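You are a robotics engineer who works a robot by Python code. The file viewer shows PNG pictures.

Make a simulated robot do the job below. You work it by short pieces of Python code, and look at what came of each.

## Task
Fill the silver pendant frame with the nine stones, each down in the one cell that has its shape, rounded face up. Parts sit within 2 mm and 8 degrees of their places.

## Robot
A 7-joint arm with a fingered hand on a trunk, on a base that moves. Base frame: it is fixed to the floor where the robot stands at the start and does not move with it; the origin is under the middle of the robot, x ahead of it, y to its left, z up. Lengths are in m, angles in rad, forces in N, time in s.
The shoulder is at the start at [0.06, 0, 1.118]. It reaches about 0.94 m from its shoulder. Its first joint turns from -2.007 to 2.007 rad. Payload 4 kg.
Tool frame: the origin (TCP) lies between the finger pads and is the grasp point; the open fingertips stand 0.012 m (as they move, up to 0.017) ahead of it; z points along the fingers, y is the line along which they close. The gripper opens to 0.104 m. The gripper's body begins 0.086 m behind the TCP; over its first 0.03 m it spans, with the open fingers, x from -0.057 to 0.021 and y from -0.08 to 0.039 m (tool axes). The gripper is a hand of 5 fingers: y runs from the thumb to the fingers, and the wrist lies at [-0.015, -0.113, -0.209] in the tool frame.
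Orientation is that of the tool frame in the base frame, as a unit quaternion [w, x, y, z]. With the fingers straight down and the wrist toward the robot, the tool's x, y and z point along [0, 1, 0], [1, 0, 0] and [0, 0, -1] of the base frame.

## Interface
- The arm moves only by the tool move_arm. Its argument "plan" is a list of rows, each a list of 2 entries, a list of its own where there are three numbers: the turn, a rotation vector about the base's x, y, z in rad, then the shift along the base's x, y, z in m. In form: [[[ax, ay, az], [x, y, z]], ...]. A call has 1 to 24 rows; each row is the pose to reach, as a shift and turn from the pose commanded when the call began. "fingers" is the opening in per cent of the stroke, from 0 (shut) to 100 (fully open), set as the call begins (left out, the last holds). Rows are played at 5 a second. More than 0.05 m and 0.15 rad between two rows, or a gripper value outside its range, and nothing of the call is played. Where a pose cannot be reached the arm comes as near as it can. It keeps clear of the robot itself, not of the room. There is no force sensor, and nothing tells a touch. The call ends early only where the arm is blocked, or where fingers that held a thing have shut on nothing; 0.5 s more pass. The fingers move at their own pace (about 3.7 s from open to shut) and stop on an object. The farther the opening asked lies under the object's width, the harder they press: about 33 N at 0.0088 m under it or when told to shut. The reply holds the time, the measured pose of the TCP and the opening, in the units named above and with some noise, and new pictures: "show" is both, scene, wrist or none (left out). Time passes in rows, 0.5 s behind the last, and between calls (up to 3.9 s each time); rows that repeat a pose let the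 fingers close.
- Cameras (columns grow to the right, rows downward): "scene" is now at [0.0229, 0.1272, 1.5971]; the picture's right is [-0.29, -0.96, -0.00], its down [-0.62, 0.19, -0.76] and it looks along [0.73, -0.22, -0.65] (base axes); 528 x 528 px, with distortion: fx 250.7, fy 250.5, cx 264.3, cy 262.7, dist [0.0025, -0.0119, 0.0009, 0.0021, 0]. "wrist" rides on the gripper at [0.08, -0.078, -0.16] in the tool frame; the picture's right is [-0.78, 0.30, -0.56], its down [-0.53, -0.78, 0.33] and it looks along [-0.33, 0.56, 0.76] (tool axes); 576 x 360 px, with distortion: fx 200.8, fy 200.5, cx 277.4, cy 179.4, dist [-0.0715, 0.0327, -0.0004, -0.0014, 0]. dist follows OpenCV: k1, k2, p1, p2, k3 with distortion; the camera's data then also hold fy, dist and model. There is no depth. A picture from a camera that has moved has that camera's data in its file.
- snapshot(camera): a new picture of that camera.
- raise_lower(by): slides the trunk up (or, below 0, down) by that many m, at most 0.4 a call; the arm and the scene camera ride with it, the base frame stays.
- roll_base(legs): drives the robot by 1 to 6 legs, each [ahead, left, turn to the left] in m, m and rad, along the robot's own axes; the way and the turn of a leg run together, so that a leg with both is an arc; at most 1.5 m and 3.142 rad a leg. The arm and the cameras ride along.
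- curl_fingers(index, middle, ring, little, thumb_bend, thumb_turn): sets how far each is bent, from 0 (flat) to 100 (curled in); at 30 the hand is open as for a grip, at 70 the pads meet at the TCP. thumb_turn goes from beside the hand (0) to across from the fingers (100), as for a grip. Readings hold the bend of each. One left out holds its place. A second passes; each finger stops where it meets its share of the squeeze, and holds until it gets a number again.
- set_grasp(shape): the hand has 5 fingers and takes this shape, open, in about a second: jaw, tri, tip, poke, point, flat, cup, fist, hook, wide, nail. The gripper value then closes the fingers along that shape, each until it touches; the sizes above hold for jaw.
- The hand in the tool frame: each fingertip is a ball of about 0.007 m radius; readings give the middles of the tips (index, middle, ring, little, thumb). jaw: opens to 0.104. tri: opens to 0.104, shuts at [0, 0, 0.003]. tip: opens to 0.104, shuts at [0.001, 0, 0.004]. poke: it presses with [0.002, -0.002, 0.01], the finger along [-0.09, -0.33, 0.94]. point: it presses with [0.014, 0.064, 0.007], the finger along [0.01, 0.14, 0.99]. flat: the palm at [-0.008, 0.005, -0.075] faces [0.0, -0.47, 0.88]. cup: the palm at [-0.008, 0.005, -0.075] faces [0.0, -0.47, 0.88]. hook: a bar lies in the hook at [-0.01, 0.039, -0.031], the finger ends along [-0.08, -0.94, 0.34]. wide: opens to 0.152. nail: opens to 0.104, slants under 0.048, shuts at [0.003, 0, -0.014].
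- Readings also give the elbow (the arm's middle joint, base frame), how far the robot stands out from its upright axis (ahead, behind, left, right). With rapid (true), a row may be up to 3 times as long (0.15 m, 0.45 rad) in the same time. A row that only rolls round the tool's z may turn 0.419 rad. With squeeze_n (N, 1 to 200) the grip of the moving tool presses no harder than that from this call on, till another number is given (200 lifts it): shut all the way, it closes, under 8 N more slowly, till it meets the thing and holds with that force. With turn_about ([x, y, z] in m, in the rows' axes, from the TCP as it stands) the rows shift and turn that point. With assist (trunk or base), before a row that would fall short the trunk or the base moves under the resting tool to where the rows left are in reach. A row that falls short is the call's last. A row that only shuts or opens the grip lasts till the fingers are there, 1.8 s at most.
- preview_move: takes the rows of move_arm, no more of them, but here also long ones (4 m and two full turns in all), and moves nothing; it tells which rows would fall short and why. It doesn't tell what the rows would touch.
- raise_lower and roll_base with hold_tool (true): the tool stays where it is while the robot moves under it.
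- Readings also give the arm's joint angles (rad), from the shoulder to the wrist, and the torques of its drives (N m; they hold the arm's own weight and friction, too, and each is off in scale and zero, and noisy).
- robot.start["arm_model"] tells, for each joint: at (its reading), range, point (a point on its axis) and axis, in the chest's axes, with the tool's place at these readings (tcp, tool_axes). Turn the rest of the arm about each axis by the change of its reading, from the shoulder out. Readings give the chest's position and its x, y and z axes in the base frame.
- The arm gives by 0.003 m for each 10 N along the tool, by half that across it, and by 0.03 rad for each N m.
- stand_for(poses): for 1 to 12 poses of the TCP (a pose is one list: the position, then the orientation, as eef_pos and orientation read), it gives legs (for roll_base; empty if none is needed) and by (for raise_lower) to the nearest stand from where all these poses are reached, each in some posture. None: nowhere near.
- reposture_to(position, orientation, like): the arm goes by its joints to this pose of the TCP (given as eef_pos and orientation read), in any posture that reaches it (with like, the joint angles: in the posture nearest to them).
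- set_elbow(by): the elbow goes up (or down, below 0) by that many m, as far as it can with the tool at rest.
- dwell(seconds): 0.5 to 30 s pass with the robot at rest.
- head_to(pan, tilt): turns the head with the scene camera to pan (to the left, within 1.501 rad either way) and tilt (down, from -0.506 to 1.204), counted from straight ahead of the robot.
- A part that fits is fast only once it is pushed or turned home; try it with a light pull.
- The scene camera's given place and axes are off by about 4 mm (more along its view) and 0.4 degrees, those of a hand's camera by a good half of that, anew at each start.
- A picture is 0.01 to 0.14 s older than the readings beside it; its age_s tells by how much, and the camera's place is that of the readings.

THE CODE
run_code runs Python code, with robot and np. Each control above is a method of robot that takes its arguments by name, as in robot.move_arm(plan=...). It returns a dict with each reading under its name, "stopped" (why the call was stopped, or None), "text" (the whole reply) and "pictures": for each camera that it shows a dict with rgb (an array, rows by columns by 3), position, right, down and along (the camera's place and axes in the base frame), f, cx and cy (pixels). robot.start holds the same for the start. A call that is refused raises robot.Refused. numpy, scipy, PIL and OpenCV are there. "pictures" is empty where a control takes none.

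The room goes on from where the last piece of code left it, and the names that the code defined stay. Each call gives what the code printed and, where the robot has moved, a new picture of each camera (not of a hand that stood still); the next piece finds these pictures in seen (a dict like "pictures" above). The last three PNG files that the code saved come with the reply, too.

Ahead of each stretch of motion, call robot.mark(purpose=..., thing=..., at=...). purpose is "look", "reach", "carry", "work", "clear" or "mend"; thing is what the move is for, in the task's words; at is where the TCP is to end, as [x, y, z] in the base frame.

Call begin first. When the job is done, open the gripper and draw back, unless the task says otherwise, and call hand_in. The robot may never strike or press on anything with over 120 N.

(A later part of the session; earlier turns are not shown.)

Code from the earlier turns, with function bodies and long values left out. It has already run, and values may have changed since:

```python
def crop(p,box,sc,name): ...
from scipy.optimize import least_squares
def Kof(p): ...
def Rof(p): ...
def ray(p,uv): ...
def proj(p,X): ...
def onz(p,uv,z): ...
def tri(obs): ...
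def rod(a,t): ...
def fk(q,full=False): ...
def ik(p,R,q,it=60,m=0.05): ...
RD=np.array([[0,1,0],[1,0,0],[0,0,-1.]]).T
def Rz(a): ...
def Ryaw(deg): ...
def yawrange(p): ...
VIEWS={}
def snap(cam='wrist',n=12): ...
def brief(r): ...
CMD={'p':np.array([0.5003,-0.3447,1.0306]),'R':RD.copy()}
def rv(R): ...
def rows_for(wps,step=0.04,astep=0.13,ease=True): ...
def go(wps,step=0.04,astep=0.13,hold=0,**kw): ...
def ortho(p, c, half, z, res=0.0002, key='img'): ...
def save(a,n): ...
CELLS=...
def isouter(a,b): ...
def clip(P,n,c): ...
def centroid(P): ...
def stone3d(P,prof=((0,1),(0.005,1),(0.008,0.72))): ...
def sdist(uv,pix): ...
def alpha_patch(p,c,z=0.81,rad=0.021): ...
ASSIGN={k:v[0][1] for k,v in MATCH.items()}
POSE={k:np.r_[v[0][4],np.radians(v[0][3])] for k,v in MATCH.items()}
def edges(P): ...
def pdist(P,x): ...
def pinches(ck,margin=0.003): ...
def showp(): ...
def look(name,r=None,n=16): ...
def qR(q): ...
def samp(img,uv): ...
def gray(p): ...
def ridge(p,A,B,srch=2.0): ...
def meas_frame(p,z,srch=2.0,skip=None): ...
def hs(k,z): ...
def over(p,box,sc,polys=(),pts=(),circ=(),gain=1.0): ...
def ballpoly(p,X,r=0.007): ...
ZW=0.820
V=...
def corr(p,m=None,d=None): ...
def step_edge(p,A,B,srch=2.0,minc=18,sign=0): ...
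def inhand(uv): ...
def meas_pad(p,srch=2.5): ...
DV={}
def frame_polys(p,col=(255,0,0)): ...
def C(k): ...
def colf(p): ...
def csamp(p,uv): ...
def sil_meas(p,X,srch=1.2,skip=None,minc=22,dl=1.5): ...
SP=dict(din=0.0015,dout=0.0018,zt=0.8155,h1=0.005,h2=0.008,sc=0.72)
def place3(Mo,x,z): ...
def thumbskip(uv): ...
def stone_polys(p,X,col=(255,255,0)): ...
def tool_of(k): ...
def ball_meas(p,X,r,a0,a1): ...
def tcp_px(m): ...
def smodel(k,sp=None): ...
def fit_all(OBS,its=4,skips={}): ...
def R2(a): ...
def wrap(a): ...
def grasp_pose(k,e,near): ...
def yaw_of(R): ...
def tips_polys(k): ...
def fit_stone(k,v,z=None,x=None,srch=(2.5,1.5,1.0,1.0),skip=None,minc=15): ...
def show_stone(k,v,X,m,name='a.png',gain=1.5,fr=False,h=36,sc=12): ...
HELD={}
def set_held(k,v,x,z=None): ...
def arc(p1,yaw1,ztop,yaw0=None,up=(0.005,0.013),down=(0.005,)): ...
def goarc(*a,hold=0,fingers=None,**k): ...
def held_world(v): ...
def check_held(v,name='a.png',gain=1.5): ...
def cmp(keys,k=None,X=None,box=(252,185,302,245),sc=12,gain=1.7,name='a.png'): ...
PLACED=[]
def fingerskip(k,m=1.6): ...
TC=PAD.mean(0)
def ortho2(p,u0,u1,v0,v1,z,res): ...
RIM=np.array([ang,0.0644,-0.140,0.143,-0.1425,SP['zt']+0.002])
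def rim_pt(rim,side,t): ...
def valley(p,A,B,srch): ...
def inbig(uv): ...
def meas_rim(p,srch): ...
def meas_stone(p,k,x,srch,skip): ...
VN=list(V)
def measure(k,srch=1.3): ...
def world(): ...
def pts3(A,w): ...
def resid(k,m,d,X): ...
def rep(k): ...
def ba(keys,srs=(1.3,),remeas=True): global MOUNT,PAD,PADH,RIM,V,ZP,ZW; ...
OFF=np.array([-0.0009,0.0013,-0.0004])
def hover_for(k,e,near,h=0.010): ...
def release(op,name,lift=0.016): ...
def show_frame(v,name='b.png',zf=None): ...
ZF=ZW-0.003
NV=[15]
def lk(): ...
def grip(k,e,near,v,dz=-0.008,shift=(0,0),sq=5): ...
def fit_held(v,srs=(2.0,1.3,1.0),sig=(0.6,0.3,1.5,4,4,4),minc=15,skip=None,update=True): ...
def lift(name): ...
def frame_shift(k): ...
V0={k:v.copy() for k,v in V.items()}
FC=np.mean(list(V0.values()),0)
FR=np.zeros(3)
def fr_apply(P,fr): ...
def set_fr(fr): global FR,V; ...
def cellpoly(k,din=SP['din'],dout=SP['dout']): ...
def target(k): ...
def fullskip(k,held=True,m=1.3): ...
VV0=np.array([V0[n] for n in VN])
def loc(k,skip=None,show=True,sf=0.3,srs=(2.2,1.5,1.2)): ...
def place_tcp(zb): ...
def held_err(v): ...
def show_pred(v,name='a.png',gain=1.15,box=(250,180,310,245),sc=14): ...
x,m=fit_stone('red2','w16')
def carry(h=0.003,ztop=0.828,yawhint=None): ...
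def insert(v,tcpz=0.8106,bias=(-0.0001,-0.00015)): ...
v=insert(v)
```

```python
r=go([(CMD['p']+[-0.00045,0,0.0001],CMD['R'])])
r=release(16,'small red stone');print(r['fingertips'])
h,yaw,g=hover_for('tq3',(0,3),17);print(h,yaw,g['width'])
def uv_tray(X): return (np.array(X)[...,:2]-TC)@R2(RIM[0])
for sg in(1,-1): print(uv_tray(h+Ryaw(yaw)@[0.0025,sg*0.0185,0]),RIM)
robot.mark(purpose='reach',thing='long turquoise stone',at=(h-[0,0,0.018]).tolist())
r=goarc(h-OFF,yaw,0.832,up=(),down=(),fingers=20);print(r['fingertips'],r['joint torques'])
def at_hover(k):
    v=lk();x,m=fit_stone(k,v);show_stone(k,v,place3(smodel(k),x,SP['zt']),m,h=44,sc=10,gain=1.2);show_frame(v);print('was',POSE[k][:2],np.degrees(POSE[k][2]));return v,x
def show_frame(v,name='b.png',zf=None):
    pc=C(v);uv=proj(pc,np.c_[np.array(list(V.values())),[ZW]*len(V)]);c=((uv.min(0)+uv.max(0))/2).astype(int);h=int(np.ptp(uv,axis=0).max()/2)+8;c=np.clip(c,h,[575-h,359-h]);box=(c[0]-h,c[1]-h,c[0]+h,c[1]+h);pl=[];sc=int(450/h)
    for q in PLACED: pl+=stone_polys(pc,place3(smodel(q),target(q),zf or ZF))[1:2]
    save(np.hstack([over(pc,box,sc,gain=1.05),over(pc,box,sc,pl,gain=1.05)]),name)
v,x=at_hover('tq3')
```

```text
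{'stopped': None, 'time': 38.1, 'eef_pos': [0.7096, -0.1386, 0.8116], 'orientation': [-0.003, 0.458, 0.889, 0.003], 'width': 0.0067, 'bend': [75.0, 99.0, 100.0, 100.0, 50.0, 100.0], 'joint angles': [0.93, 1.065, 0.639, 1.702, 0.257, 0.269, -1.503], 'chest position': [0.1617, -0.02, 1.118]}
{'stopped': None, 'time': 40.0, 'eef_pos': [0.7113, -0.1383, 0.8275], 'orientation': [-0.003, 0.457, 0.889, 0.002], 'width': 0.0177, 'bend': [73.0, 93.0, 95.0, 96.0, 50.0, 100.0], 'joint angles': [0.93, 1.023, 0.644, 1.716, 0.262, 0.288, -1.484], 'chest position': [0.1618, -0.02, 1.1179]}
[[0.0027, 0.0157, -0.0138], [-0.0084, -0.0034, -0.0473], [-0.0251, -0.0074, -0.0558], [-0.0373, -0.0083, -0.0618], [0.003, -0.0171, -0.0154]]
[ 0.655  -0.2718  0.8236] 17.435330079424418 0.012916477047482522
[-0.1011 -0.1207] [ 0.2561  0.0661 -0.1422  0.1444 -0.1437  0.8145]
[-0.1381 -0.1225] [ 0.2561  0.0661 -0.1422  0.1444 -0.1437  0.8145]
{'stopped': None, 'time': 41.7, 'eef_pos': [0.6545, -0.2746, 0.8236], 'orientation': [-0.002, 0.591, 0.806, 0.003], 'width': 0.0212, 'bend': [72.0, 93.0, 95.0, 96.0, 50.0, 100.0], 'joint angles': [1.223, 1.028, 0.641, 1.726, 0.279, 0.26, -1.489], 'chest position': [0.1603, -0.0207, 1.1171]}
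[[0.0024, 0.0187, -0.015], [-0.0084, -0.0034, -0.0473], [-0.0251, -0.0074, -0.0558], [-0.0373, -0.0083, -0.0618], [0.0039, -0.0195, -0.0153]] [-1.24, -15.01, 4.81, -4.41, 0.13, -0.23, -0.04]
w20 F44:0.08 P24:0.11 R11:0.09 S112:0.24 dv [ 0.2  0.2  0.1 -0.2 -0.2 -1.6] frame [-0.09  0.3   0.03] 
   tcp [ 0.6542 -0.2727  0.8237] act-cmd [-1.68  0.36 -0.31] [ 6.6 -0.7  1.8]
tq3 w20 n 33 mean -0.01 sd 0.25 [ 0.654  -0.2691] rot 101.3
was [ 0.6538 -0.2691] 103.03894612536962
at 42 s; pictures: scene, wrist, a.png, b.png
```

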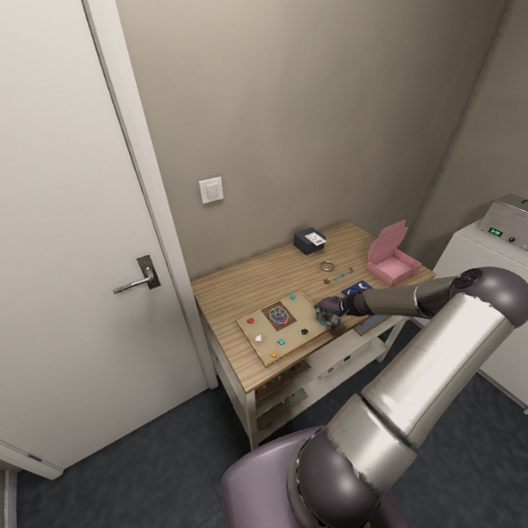

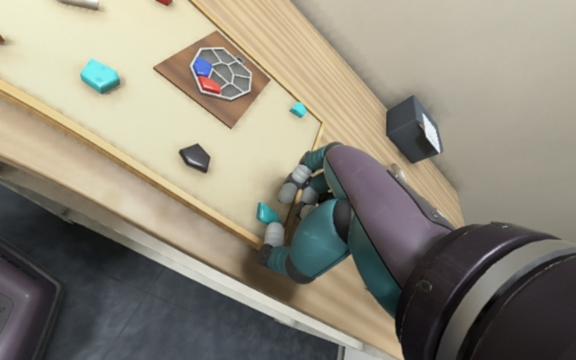

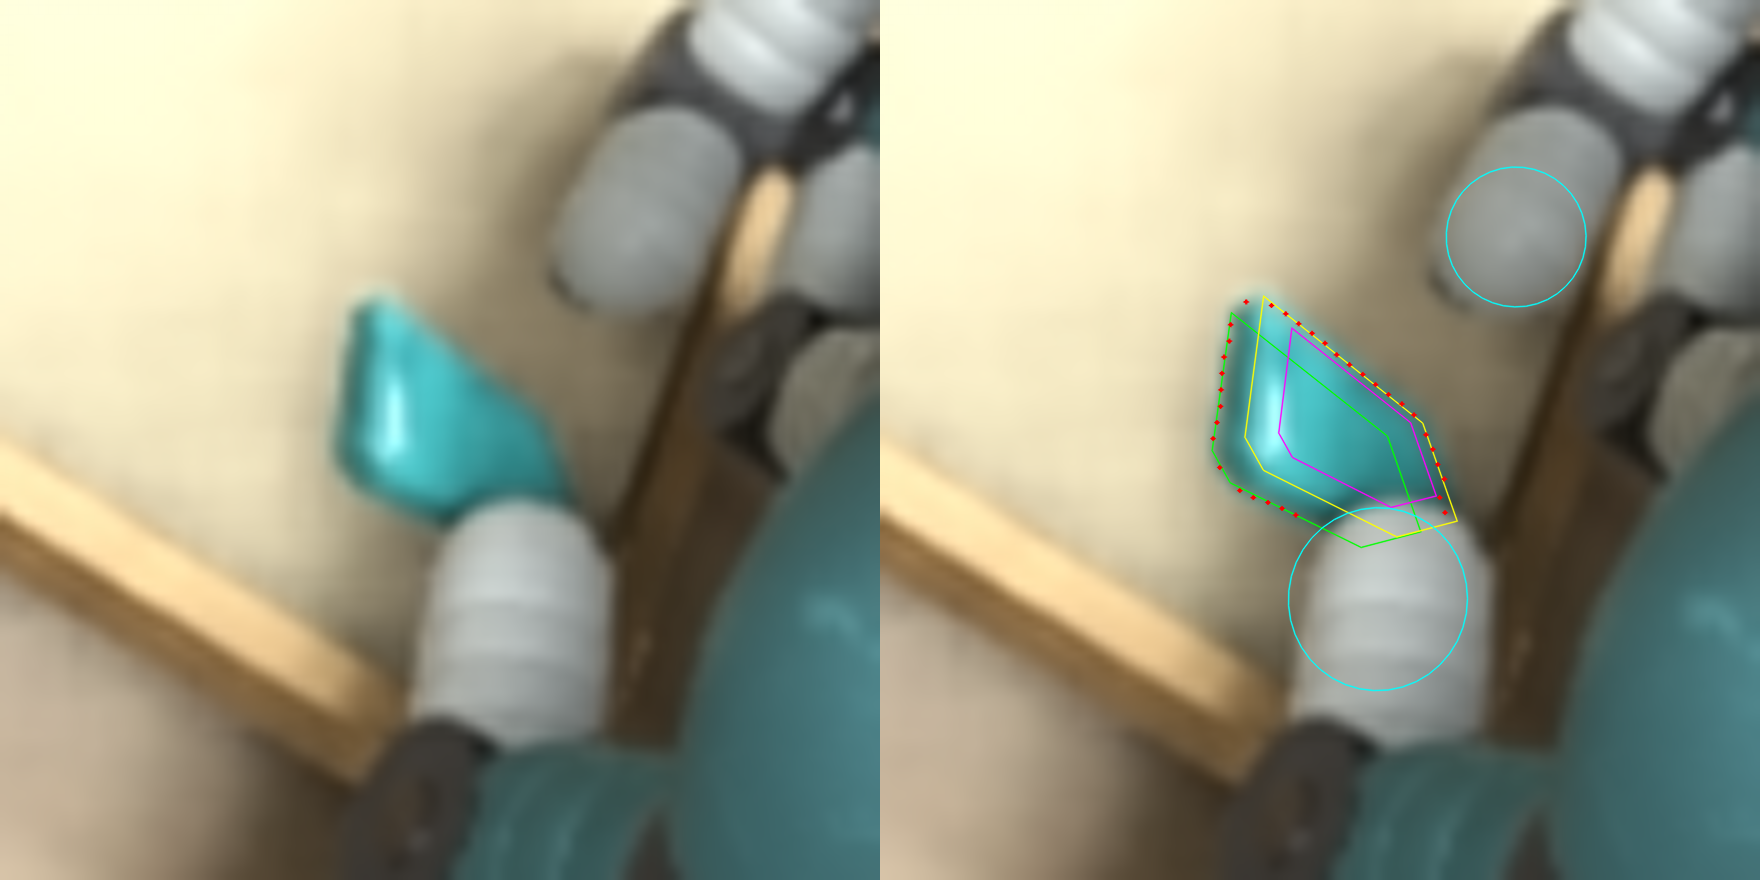

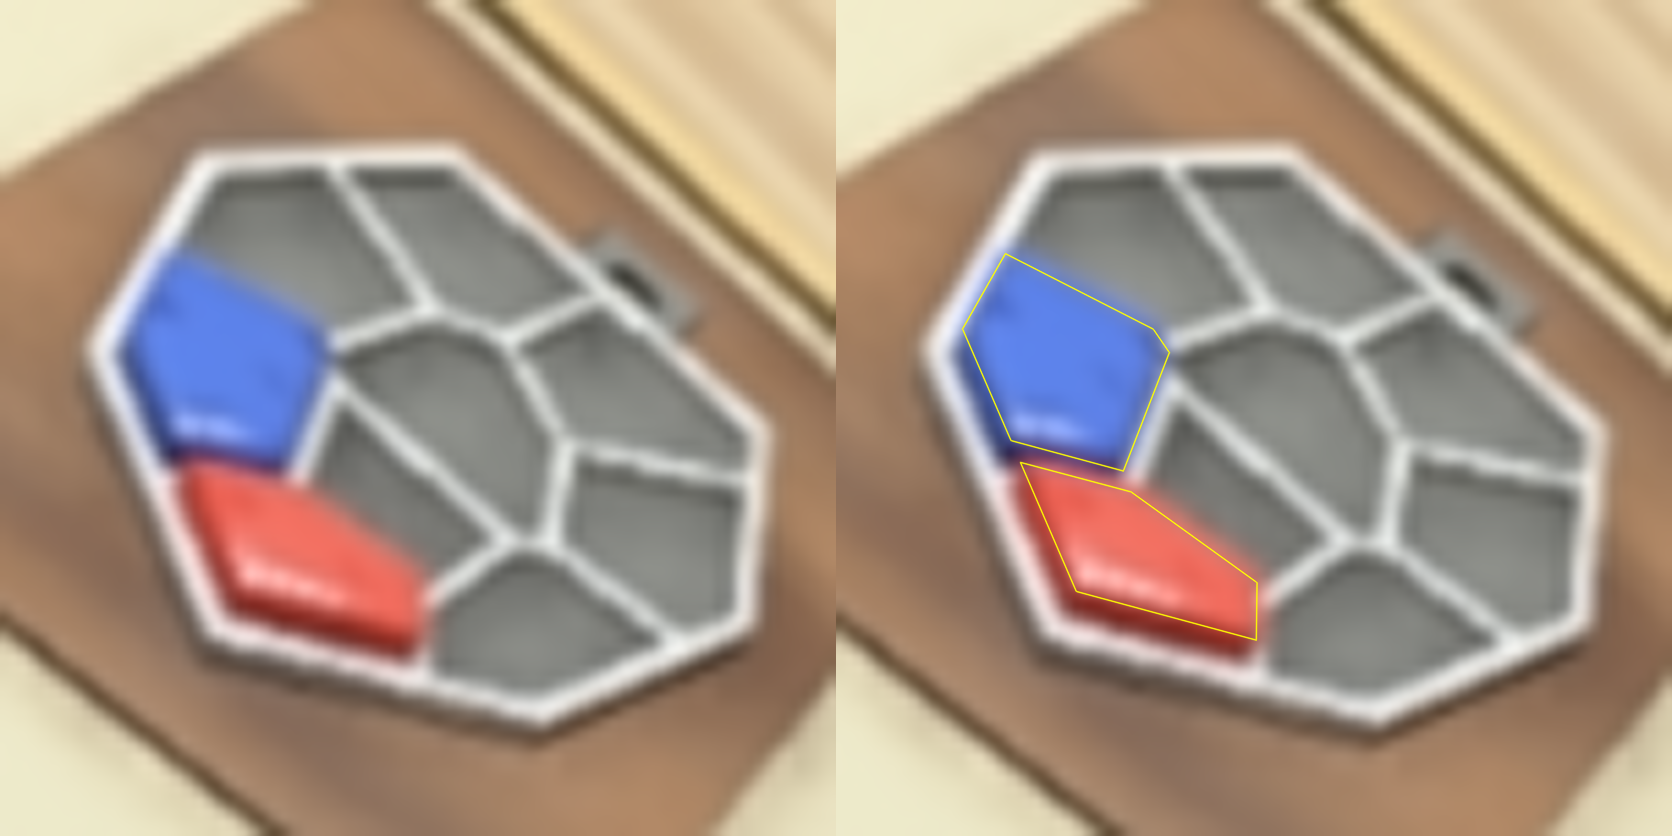

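```python
POSE['tq3']=(POSE['tq3']+x)/2
v=grip('tq3',(0,3),17,v,dz=-0.0075,shift=(-0.0005,0.0028))
```

```text
{'stopped': None, 'time': 42.6, 'eef_pos': [0.6589, -0.2727, 0.8072], 'orientation': [-0.001, 0.598, 0.801, 0.0], 'width': 0.0217, 'bend': [72.0, 93.0, 95.0, 96.0, 50.0, 100.0], 'joint angles': [1.204, 1.066, 0.628, 1.712, 0.276, 0.222, -1.485], 'chest position': [0.1604, -0.0206, 1.1172]}
[[0.0024, 0.0187, -0.015], [-0.0084, -0.0034, -0.0473], [-0.0251, -0.0074, -0.0558], [-0.0373, -0.0083, -0.0618], [0.0039, -0.0195, -0.0153]] [-1.16, -14.63, 4.2, -4.3, 0.03, -0.24, -0.11]
{'stopped': None, 'time': 44.0, 'eef_pos': [0.6585, -0.2732, 0.8067], 'orientation': [-0.001, 0.598, 0.801, 0.0], 'width': 0.009, 'bend': [74.0, 97.0, 99.0, 100.0, 50.0, 100.0], 'joint angles': [1.206, 1.068, 0.628, 1.712, 0.274, 0.222, -1.487], 'chest position': [0.1603, -0.0206, 1.1171]}
[[0.0038, 0.0104, -0.0124], [-0.0081, -0.0036, -0.0529], [-0.0251, -0.007, -0.0624], [-0.0362, -0.0082, -0.0669], [0.0032, -0.0144, -0.0159]] [-1.58, -15.38, 4.73, -3.56, 0.21, -0.06, -0.02]
w21 F44:0.09 P24:0.12 R9:0.09 S130:0.26 dv [-0.8  0.8  1.5  0.5  0.2 -0.6] frame [-0.11  0.23  0.06] 
   tcp [ 0.6576 -0.2722  0.8067] act-cmd [-1.57  0.08  0.27] [ 0.4  3.  -0. ]
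tq3 w21 n 25 mean 0.16 sd 0.21 [ 0.6558 -0.2682] rot 104.7
held at [ 4.3752 -0.5793 -6.8667]
at 44 s; pictures: scene, wrist, a.png
```

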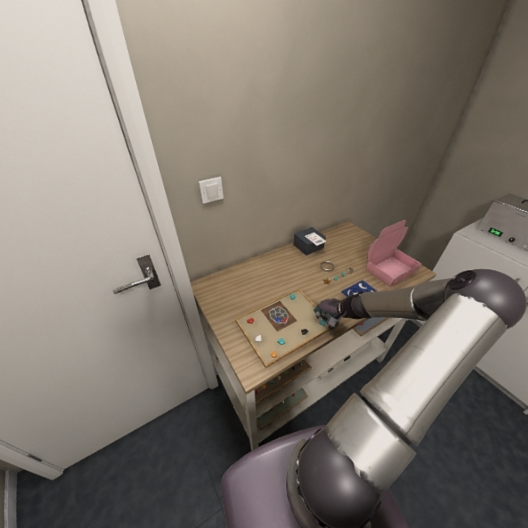

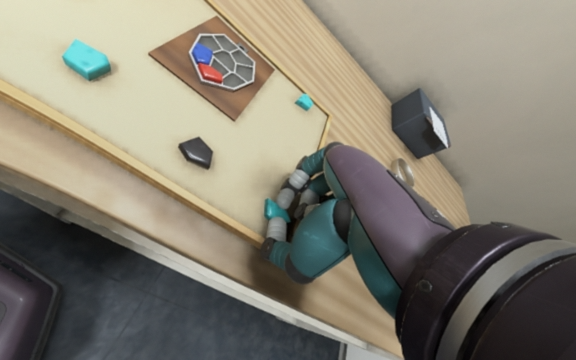

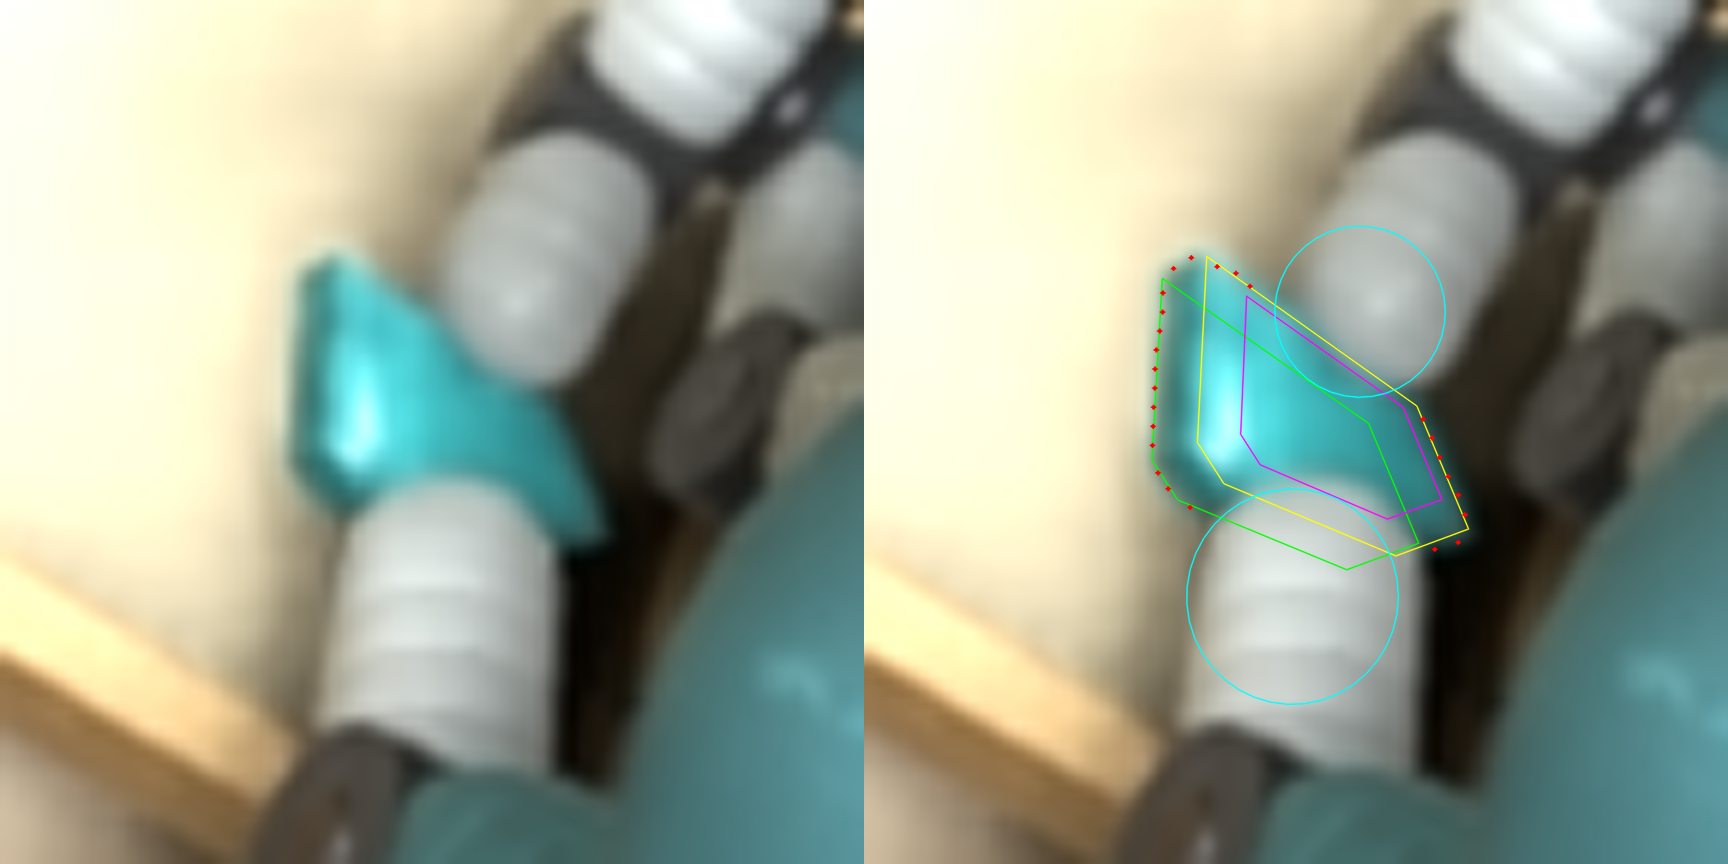

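```python
v=lift('long turquoise stone')
```

```text
{'stopped': None, 'time': 45.3, 'eef_pos': [0.6576, -0.2736, 0.8264], 'orientation': [-0.001, 0.598, 0.801, 0.0], 'width': 0.0075, 'bend': [74.0, 100.0, 100.0, 100.0, 50.0, 100.0], 'joint angles': [1.206, 1.014, 0.632, 1.726, 0.281, 0.25, -1.461], 'chest position': [0.1604, -0.0206, 1.1171]}
[[0.0028, 0.0101, -0.0136], [-0.007, -0.0026, -0.057], [-0.0255, -0.0064, -0.0639], [-0.0368, -0.0059, -0.0682], [0.0024, -0.0136, -0.0153]] [-1.85, -14.88, 4.36, -4.2, 0.28, -0.25, 0.04]
w22 F44:0.06 P24:0.09 R11:0.10 S114:0.26 dv [ 0.4  0.1  1.2  0.2 -0.4 -0.1] frame [-0.07  0.22  0.05] 
   tcp [ 0.658 -0.272  0.827] act-cmd [-1.22  0.3   0.59] [-0.2  3.1 -0.1]
in-grip change [-0.24 -0.2   1.92 -1.12 -0.17  3.93] n 26 mean -0.00 sd 0.28
at 45 s; pictures: scene, wrist, a.png, b.png
```

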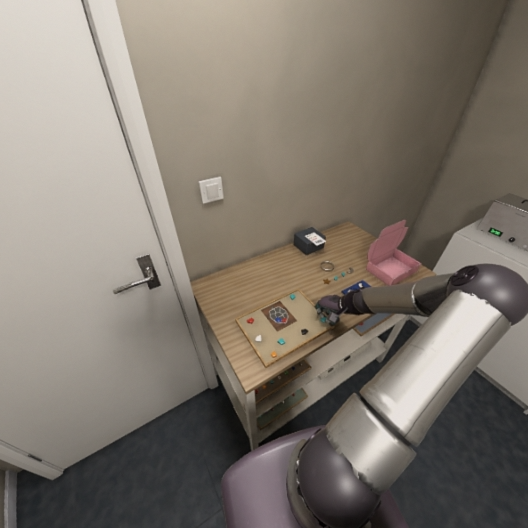

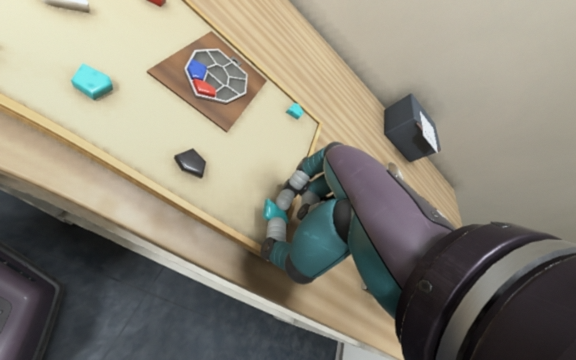

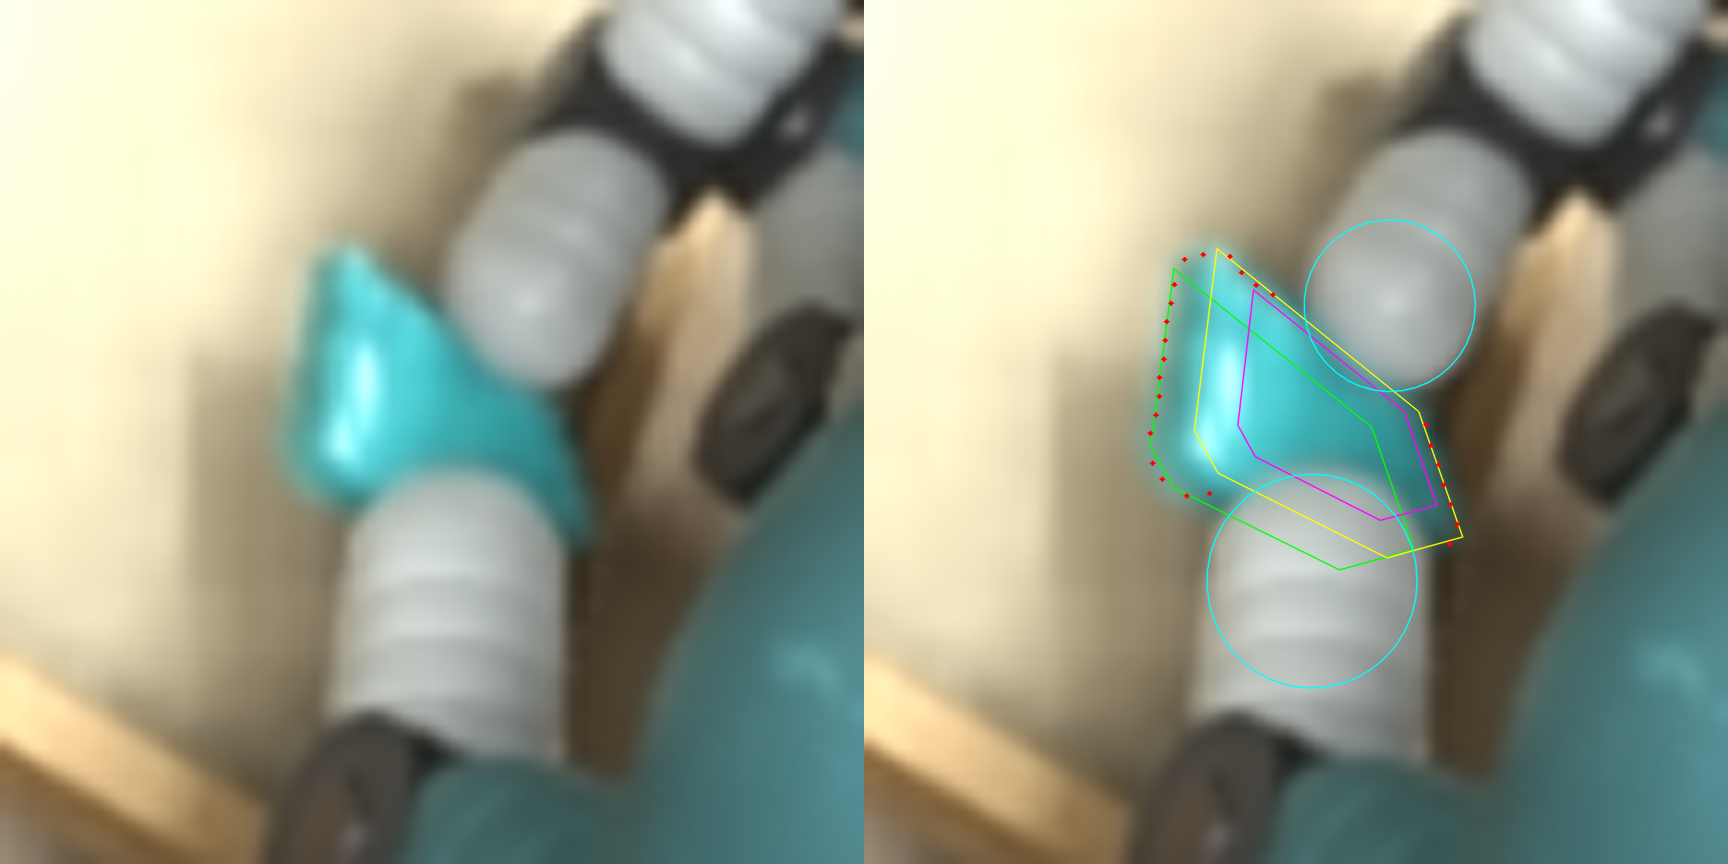

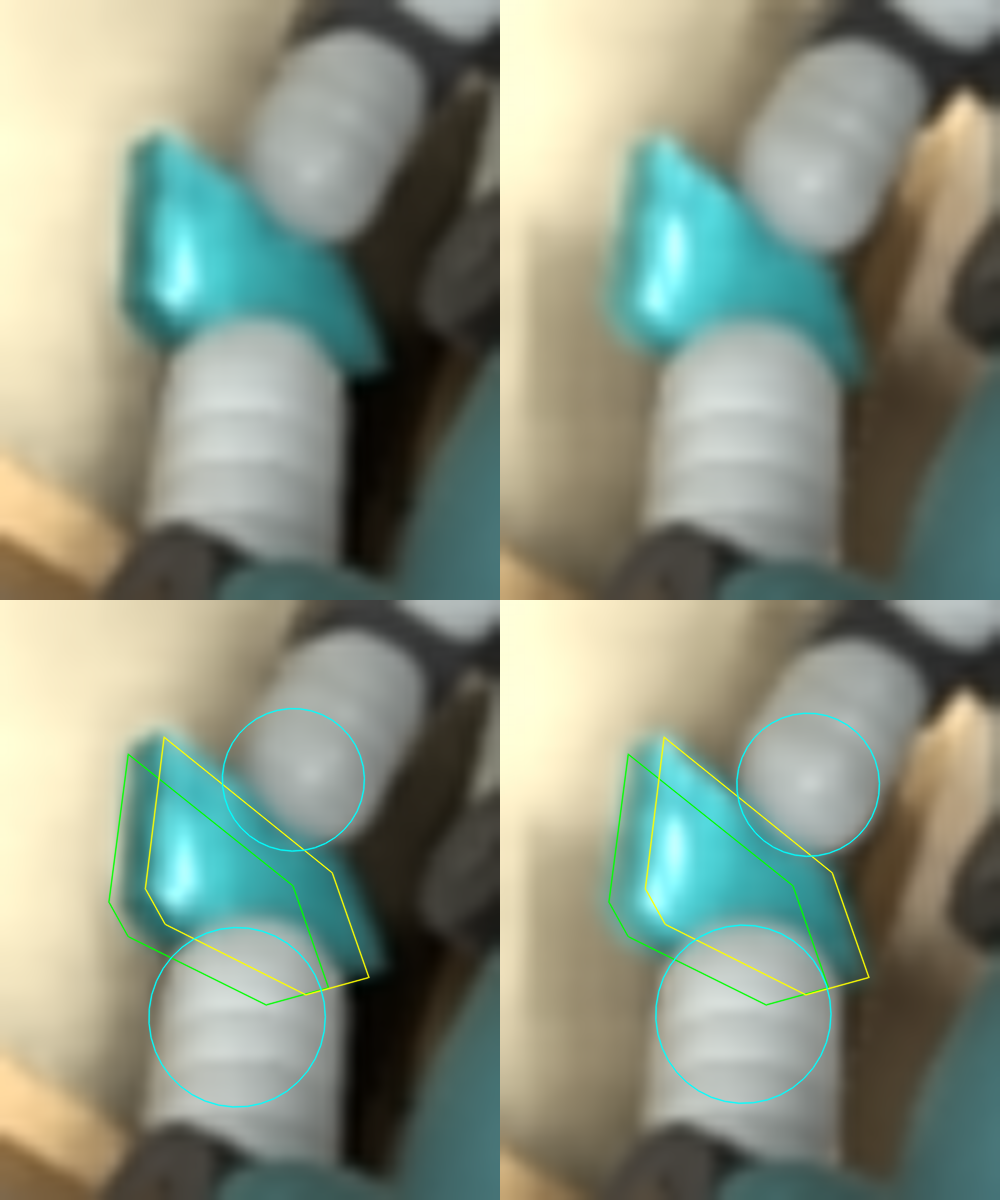

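```python
fit_held(v,sig=(0.2,0.15,0.8,0.8,0.8,3))
v=carry(ztop=0.832)
```

```text
in-grip change [-0.03 -0.04  0.03 -0.26 -0.26  0.35] n 26 mean 0.01 sd 0.28
{'stopped': None, 'time': 48.9, 'eef_pos': [0.7221, -0.1458, 0.8167], 'orientation': [0.0, 0.998, 0.055, 0.001], 'width': 0.0074, 'bend': [74.0, 100.0, 100.0, 100.0, 50.0, 100.0], 'joint angles': [0.443, 1.051, 0.571, 1.627, 1.676, -1.11, -0.726], 'chest position': [0.1625, -0.0203, 1.1176]}
[[0.0028, 0.0101, -0.0136], [-0.007, -0.0026, -0.057], [-0.0253, -0.0047, -0.0631], [-0.0368, -0.0059, -0.0682], [0.0024, -0.0136, -0.0153]] [-1.52, -16.13, 3.06, -4.83, -0.42, -0.81, -0.07]
w23 F32:0.09 P11:0.17 R6:0.06 S73:0.26 dv [-1.3  1.3  0.3 -1.1 -1.3 -0.5] frame [ 0.15  0.13 -0.12] 
   tcp [ 0.722  -0.1458  0.8167] act-cmd [-0.83  1.08 -0.95] [-3.  -0.1  1.3]
pred err mm [-0.08 -0.14  2.45] deg 0.2
at 49 s; pictures: scene, wrist, a.png, b.png
```

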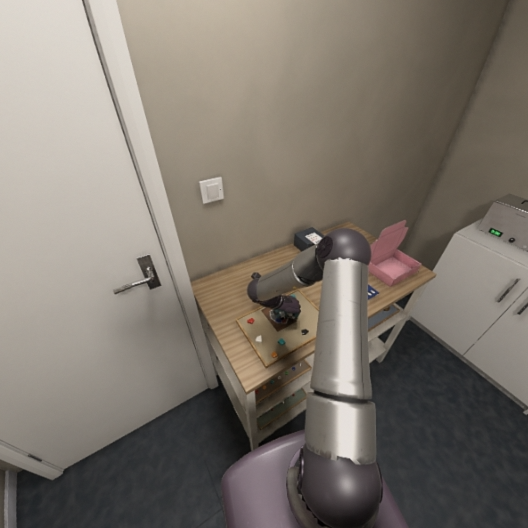

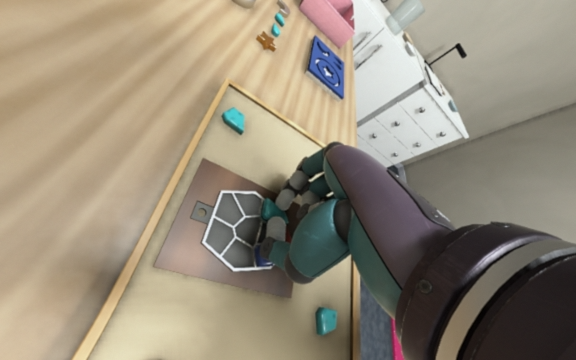

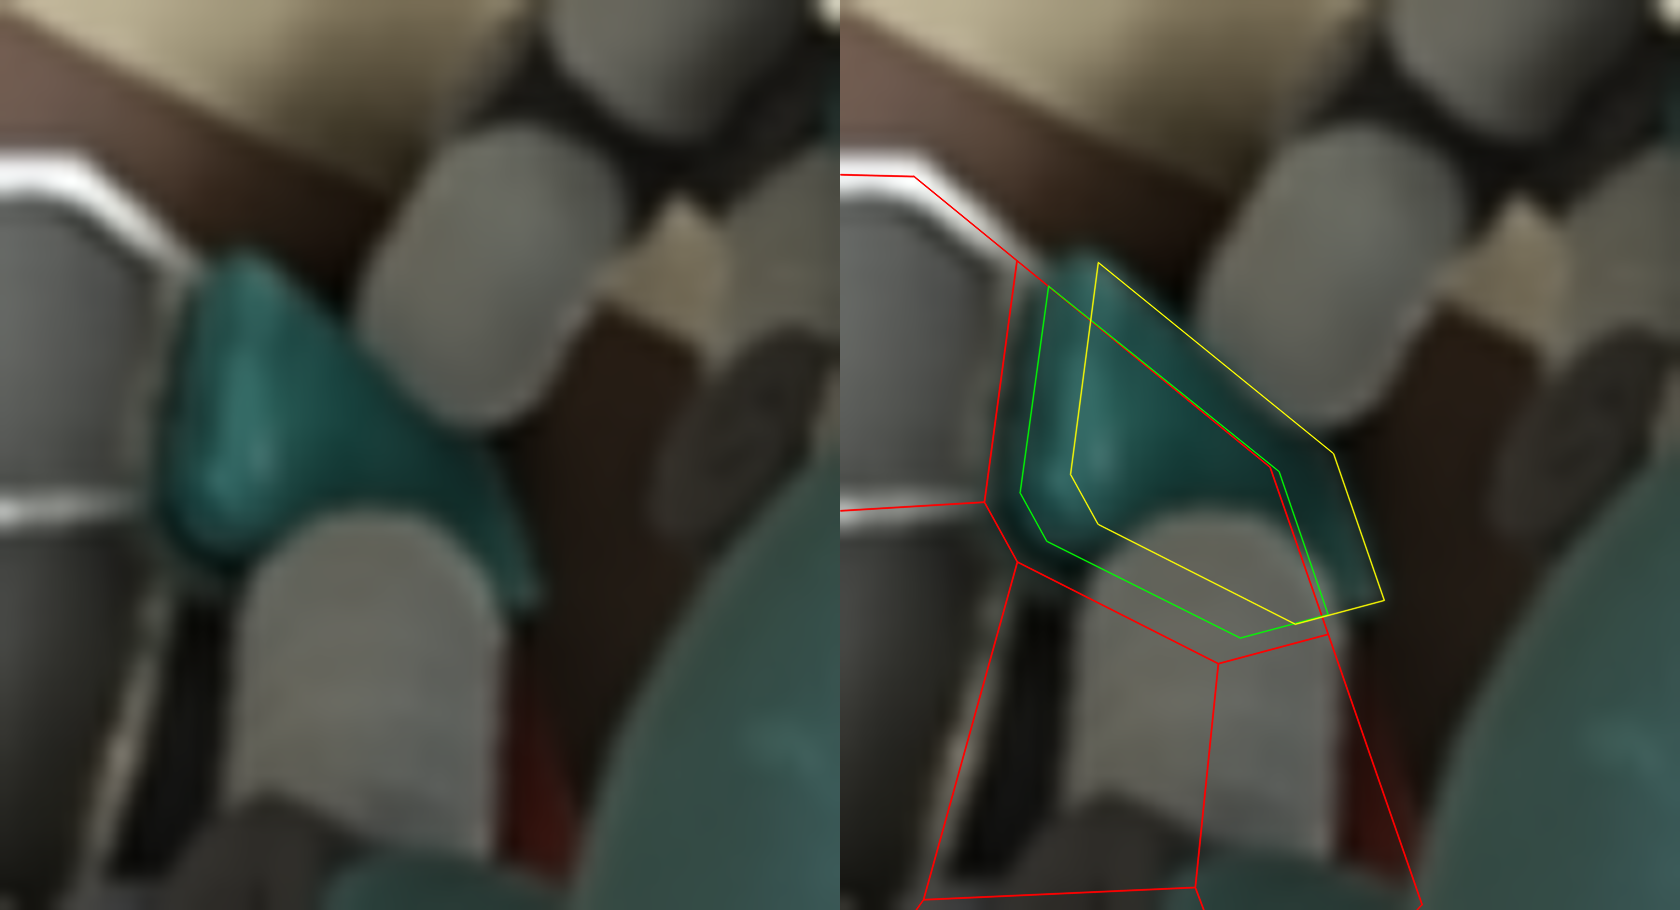

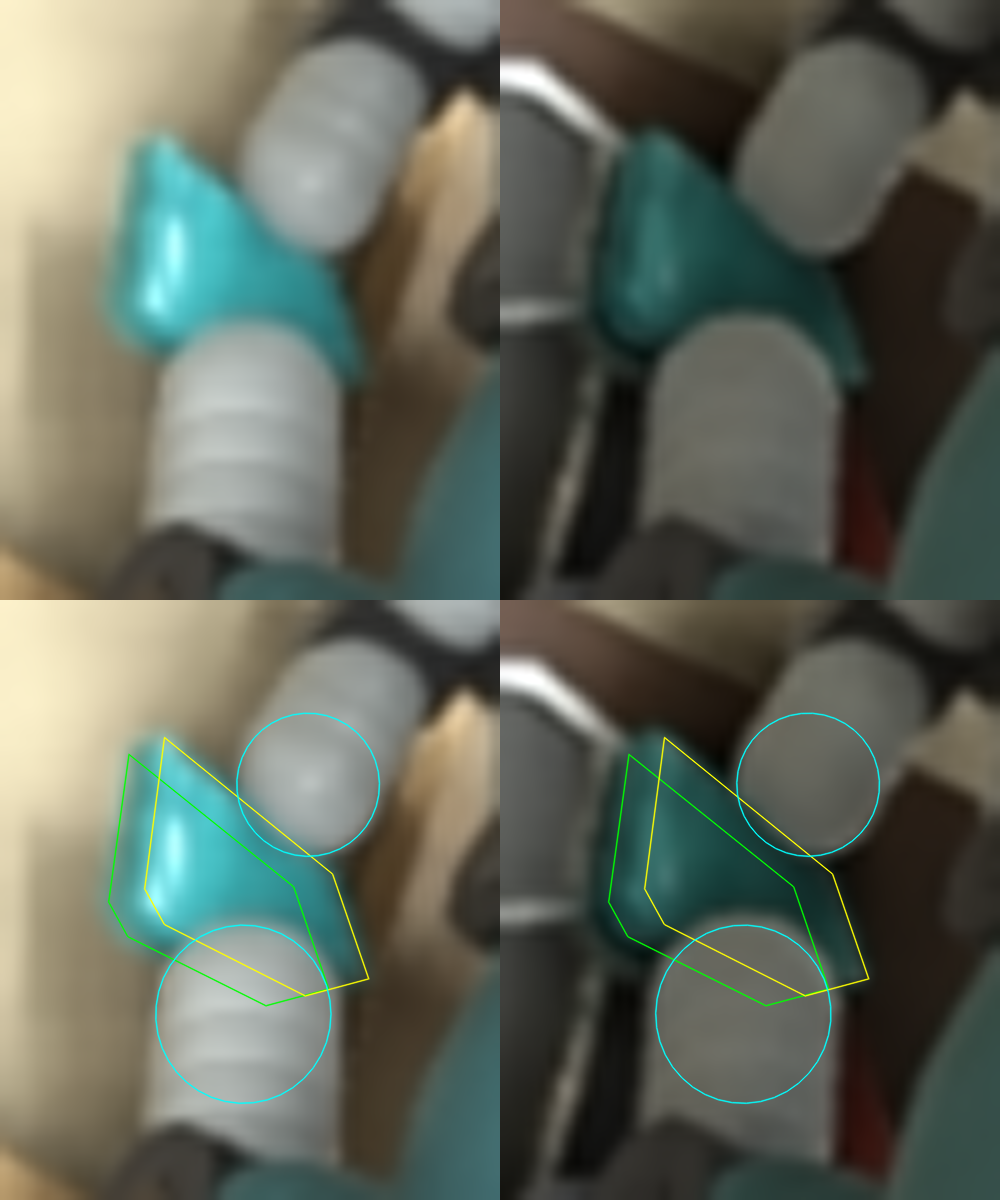

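```python
v=insert(v,tcpz=0.8126,bias=(0,-0.0001))
```

```text
{'stopped': None, 'time': 49.7, 'eef_pos': [0.7209, -0.1481, 0.8143], 'orientation': [0.001, 0.999, 0.051, 0.0], 'width': 0.0075, 'bend': [74.0, 100.0, 100.0, 100.0, 50.0, 100.0], 'joint angles': [0.442, 1.059, 0.567, 1.621, 1.677, -1.112, -0.719], 'chest position': [0.1623, -0.0203, 1.1176]}
[[0.0028, 0.0101, -0.0136], [-0.007, -0.0026, -0.057], [-0.0253, -0.0047, -0.0631], [-0.0368, -0.0059, -0.0682], [0.0024, -0.0136, -0.0153]] [-1.45, -15.8, 3.1, -4.18, -0.51, -0.51, 0.03]
w24 F31:0.16 P10:0.19 R8:0.06 S73:0.25 dv [ 0.7  0.9 -0.6 -0.8 -1.7 -0.3] frame [ 0.09  0.13 -0.19] 
   tcp [ 0.7214 -0.1459  0.8139] act-cmd [-1.45  0.88  0.31] [-2.4 -0.7 -3.6]
pred err mm [-0.54 -0.33 -0.4 ] deg -0.2
at 50 s; pictures: scene, wrist, a.png, b.png
```

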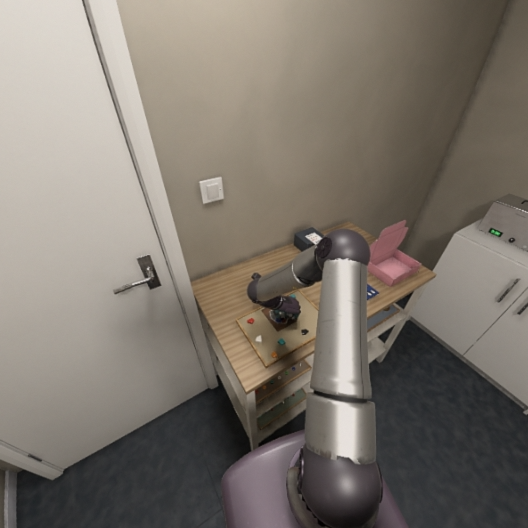

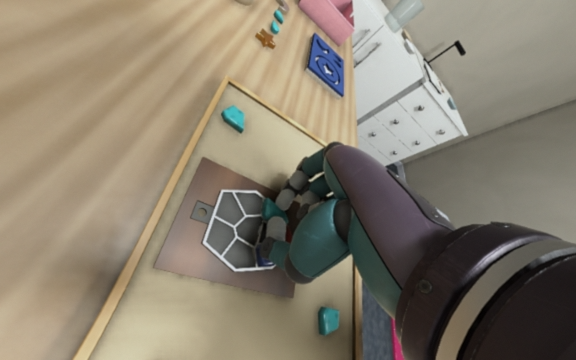

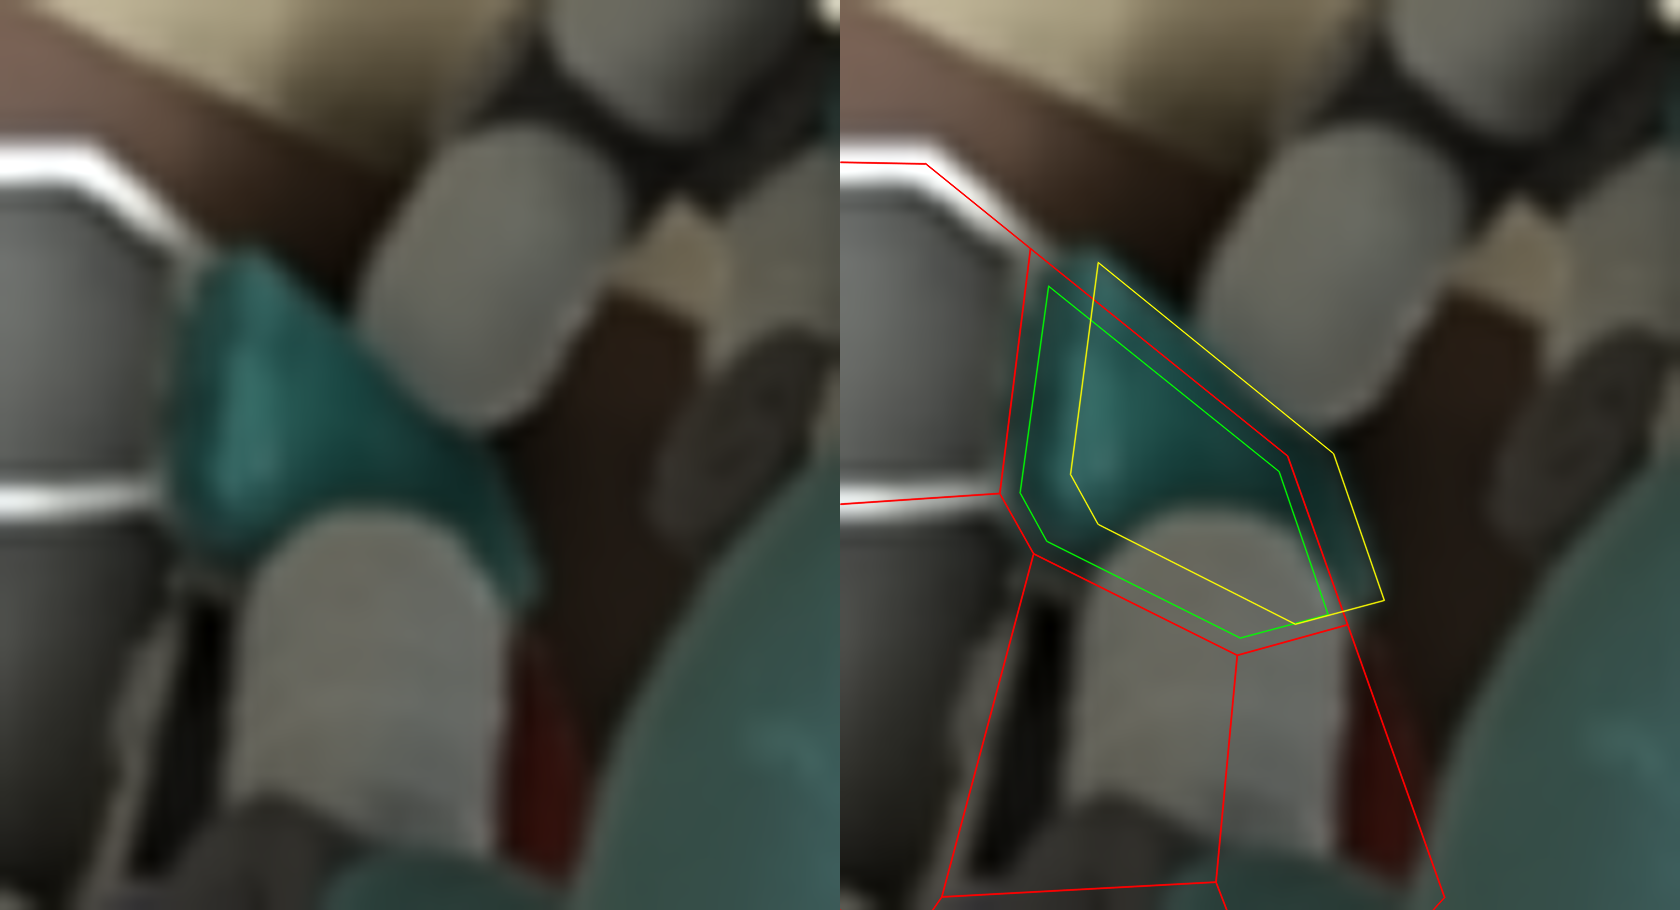

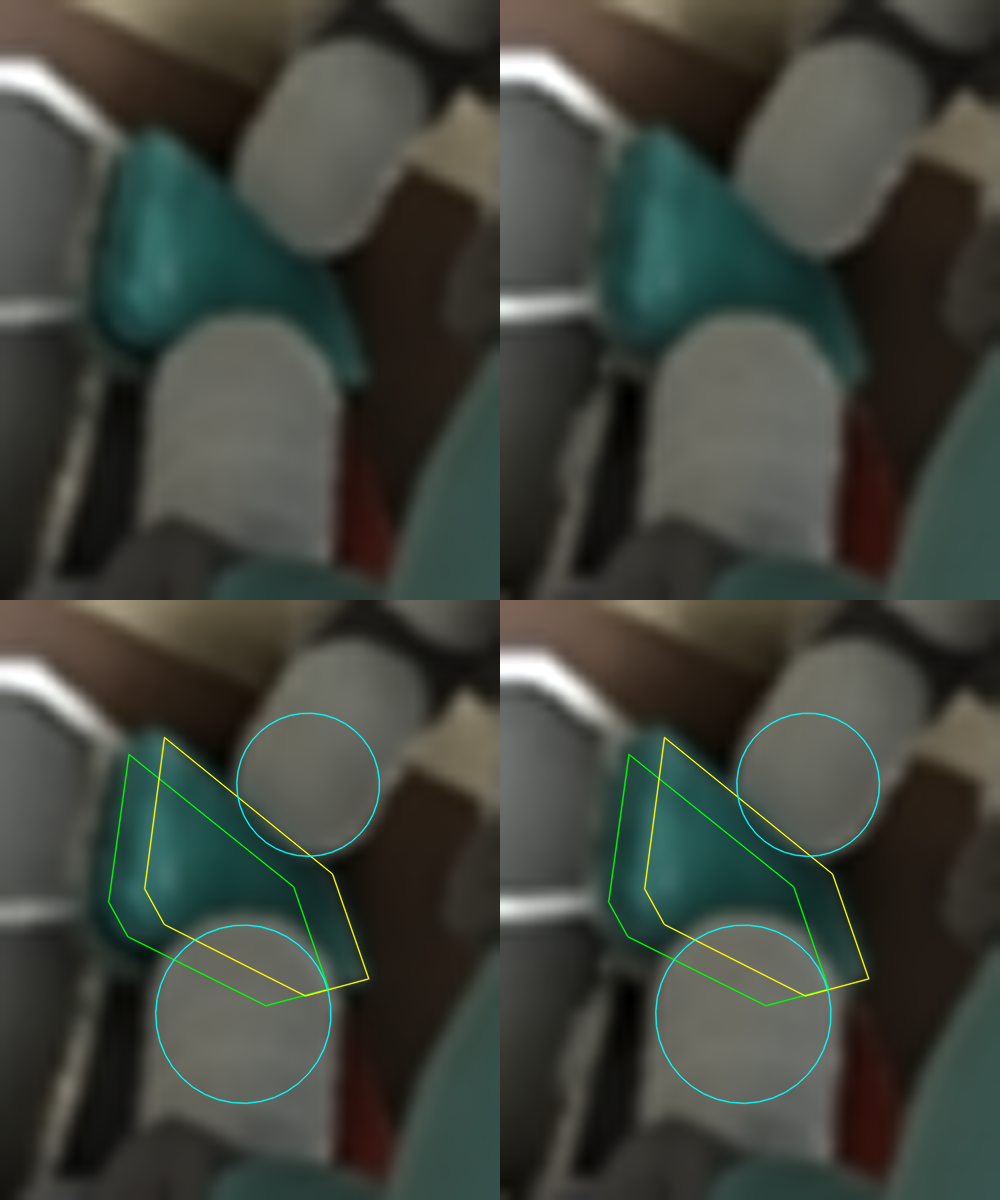

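```python
def release(op,name,lift=0.016,d=(0,0,0)):
    robot.mark(purpose='clear',thing=name,at=(CMD['p']+[0,0,lift]).tolist())
    P,R=CMD['p']+d,CMD['R']
    r=go([(P,R),(P+[0,0,0.002],R),(P+[0,0,0.007],R),(P+[0,0,lift],R)] if not np.any(d) else [(P,R),(P,R),(P+[0,0,0.002],R),(P+[0,0,0.007],R),(P+[0,0,lift],R)],fingers=op);PLACED.append(HELD['k']);HELD['k']=None;return r
r=release(18,'long turquoise stone',d=(0.0003,0.00015,0));print(r['fingertips'])
v=lk();show_frame(v,'c.png')
def to_hover(k,e,near,name,op,ztop=0.834,h=0.010):
    hp,yaw,g=hover_for(k,e,near,h);print(hp,yaw,g['width'])
    robot.mark(purpose='reach',thing=name,at=[hp[0],hp[1],0.806])
    r=goarc(hp-OFF,yaw,ztop,up=(),down=(),fingers=op);print(r['fingertips'],r['joint torques'])
    return at_hover(k)
v,x=to_hover('orange',(0,2),-77,'orange stone',23)
```

```text
{'stopped': None, 'time': 51.8, 'eef_pos': [0.7207, -0.1471, 0.8303], 'orientation': [0.001, 0.999, 0.051, 0.001], 'width': 0.0191, 'bend': [72.0, 94.0, 96.0, 97.0, 50.0, 100.0], 'joint angles': [0.45, 1.025, 0.583, 1.632, 1.7, -1.124, -0.744], 'chest position': [0.1623, -0.0203, 1.1176]}
[[0.0034, 0.0168, -0.014], [-0.0094, -0.0042, -0.0479], [-0.0252, -0.0061, -0.0553], [-0.0376, -0.0078, -0.0615], [0.0028, -0.0174, -0.0158]]
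w25 F32:0.06 P13:0.15 R6:0.06 S68:0.29 dv [-0.9  1.5  0.9 -0.3  0.  -0.8] frame [ 0.24  0.22 -0.1 ] 
   tcp [ 0.7218 -0.1455  0.8293] act-cmd [-1.39  1.15 -0.2 ] [-3.2 -0.8 -3. ]
[ 0.5864 -0.0516  0.8236] -75.96008877867092 0.014542308866812537
{'stopped': None, 'time': 54.1, 'eef_pos': [0.5865, -0.053, 0.8238], 'orientation': [0.003, 0.992, 0.123, 0.0], 'width': 0.0237, 'bend': [72.0, 93.0, 95.0, 96.0, 50.0, 100.0], 'joint angles': [0.339, 0.902, 0.637, 2.124, 1.574, -1.121, -0.328], 'chest position': [0.162, -0.02, 1.1171]}
[[0.0031, 0.0195, -0.0142], [-0.0088, -0.0038, -0.0465], [-0.0252, -0.0061, -0.0553], [-0.0376, -0.0078, -0.0615], [0.0019, -0.0197, -0.0159]] [-0.88, -12.15, 2.28, -2.74, -0.32, -0.79, -0.07]
w26 F40:0.06 P24:0.16 R23:0.08 S81:0.22 dv [-0.9  1.   1.2 -0.6 -0.6 -0.3] frame [ 0.13  0.26 -0.13] 
   tcp [ 0.5854 -0.0514  0.8238] act-cmd [-1.88  1.52 -0.18] [-5.5  0.9  2.7]
orange w26 n 32 mean 0.16 sd 0.11 [ 0.5876 -0.0518] rot -92.4
was [ 0.5898 -0.0507] -92.40485546920233
at 54 s; pictures: scene, wrist, c.png, a.png, b.png
```

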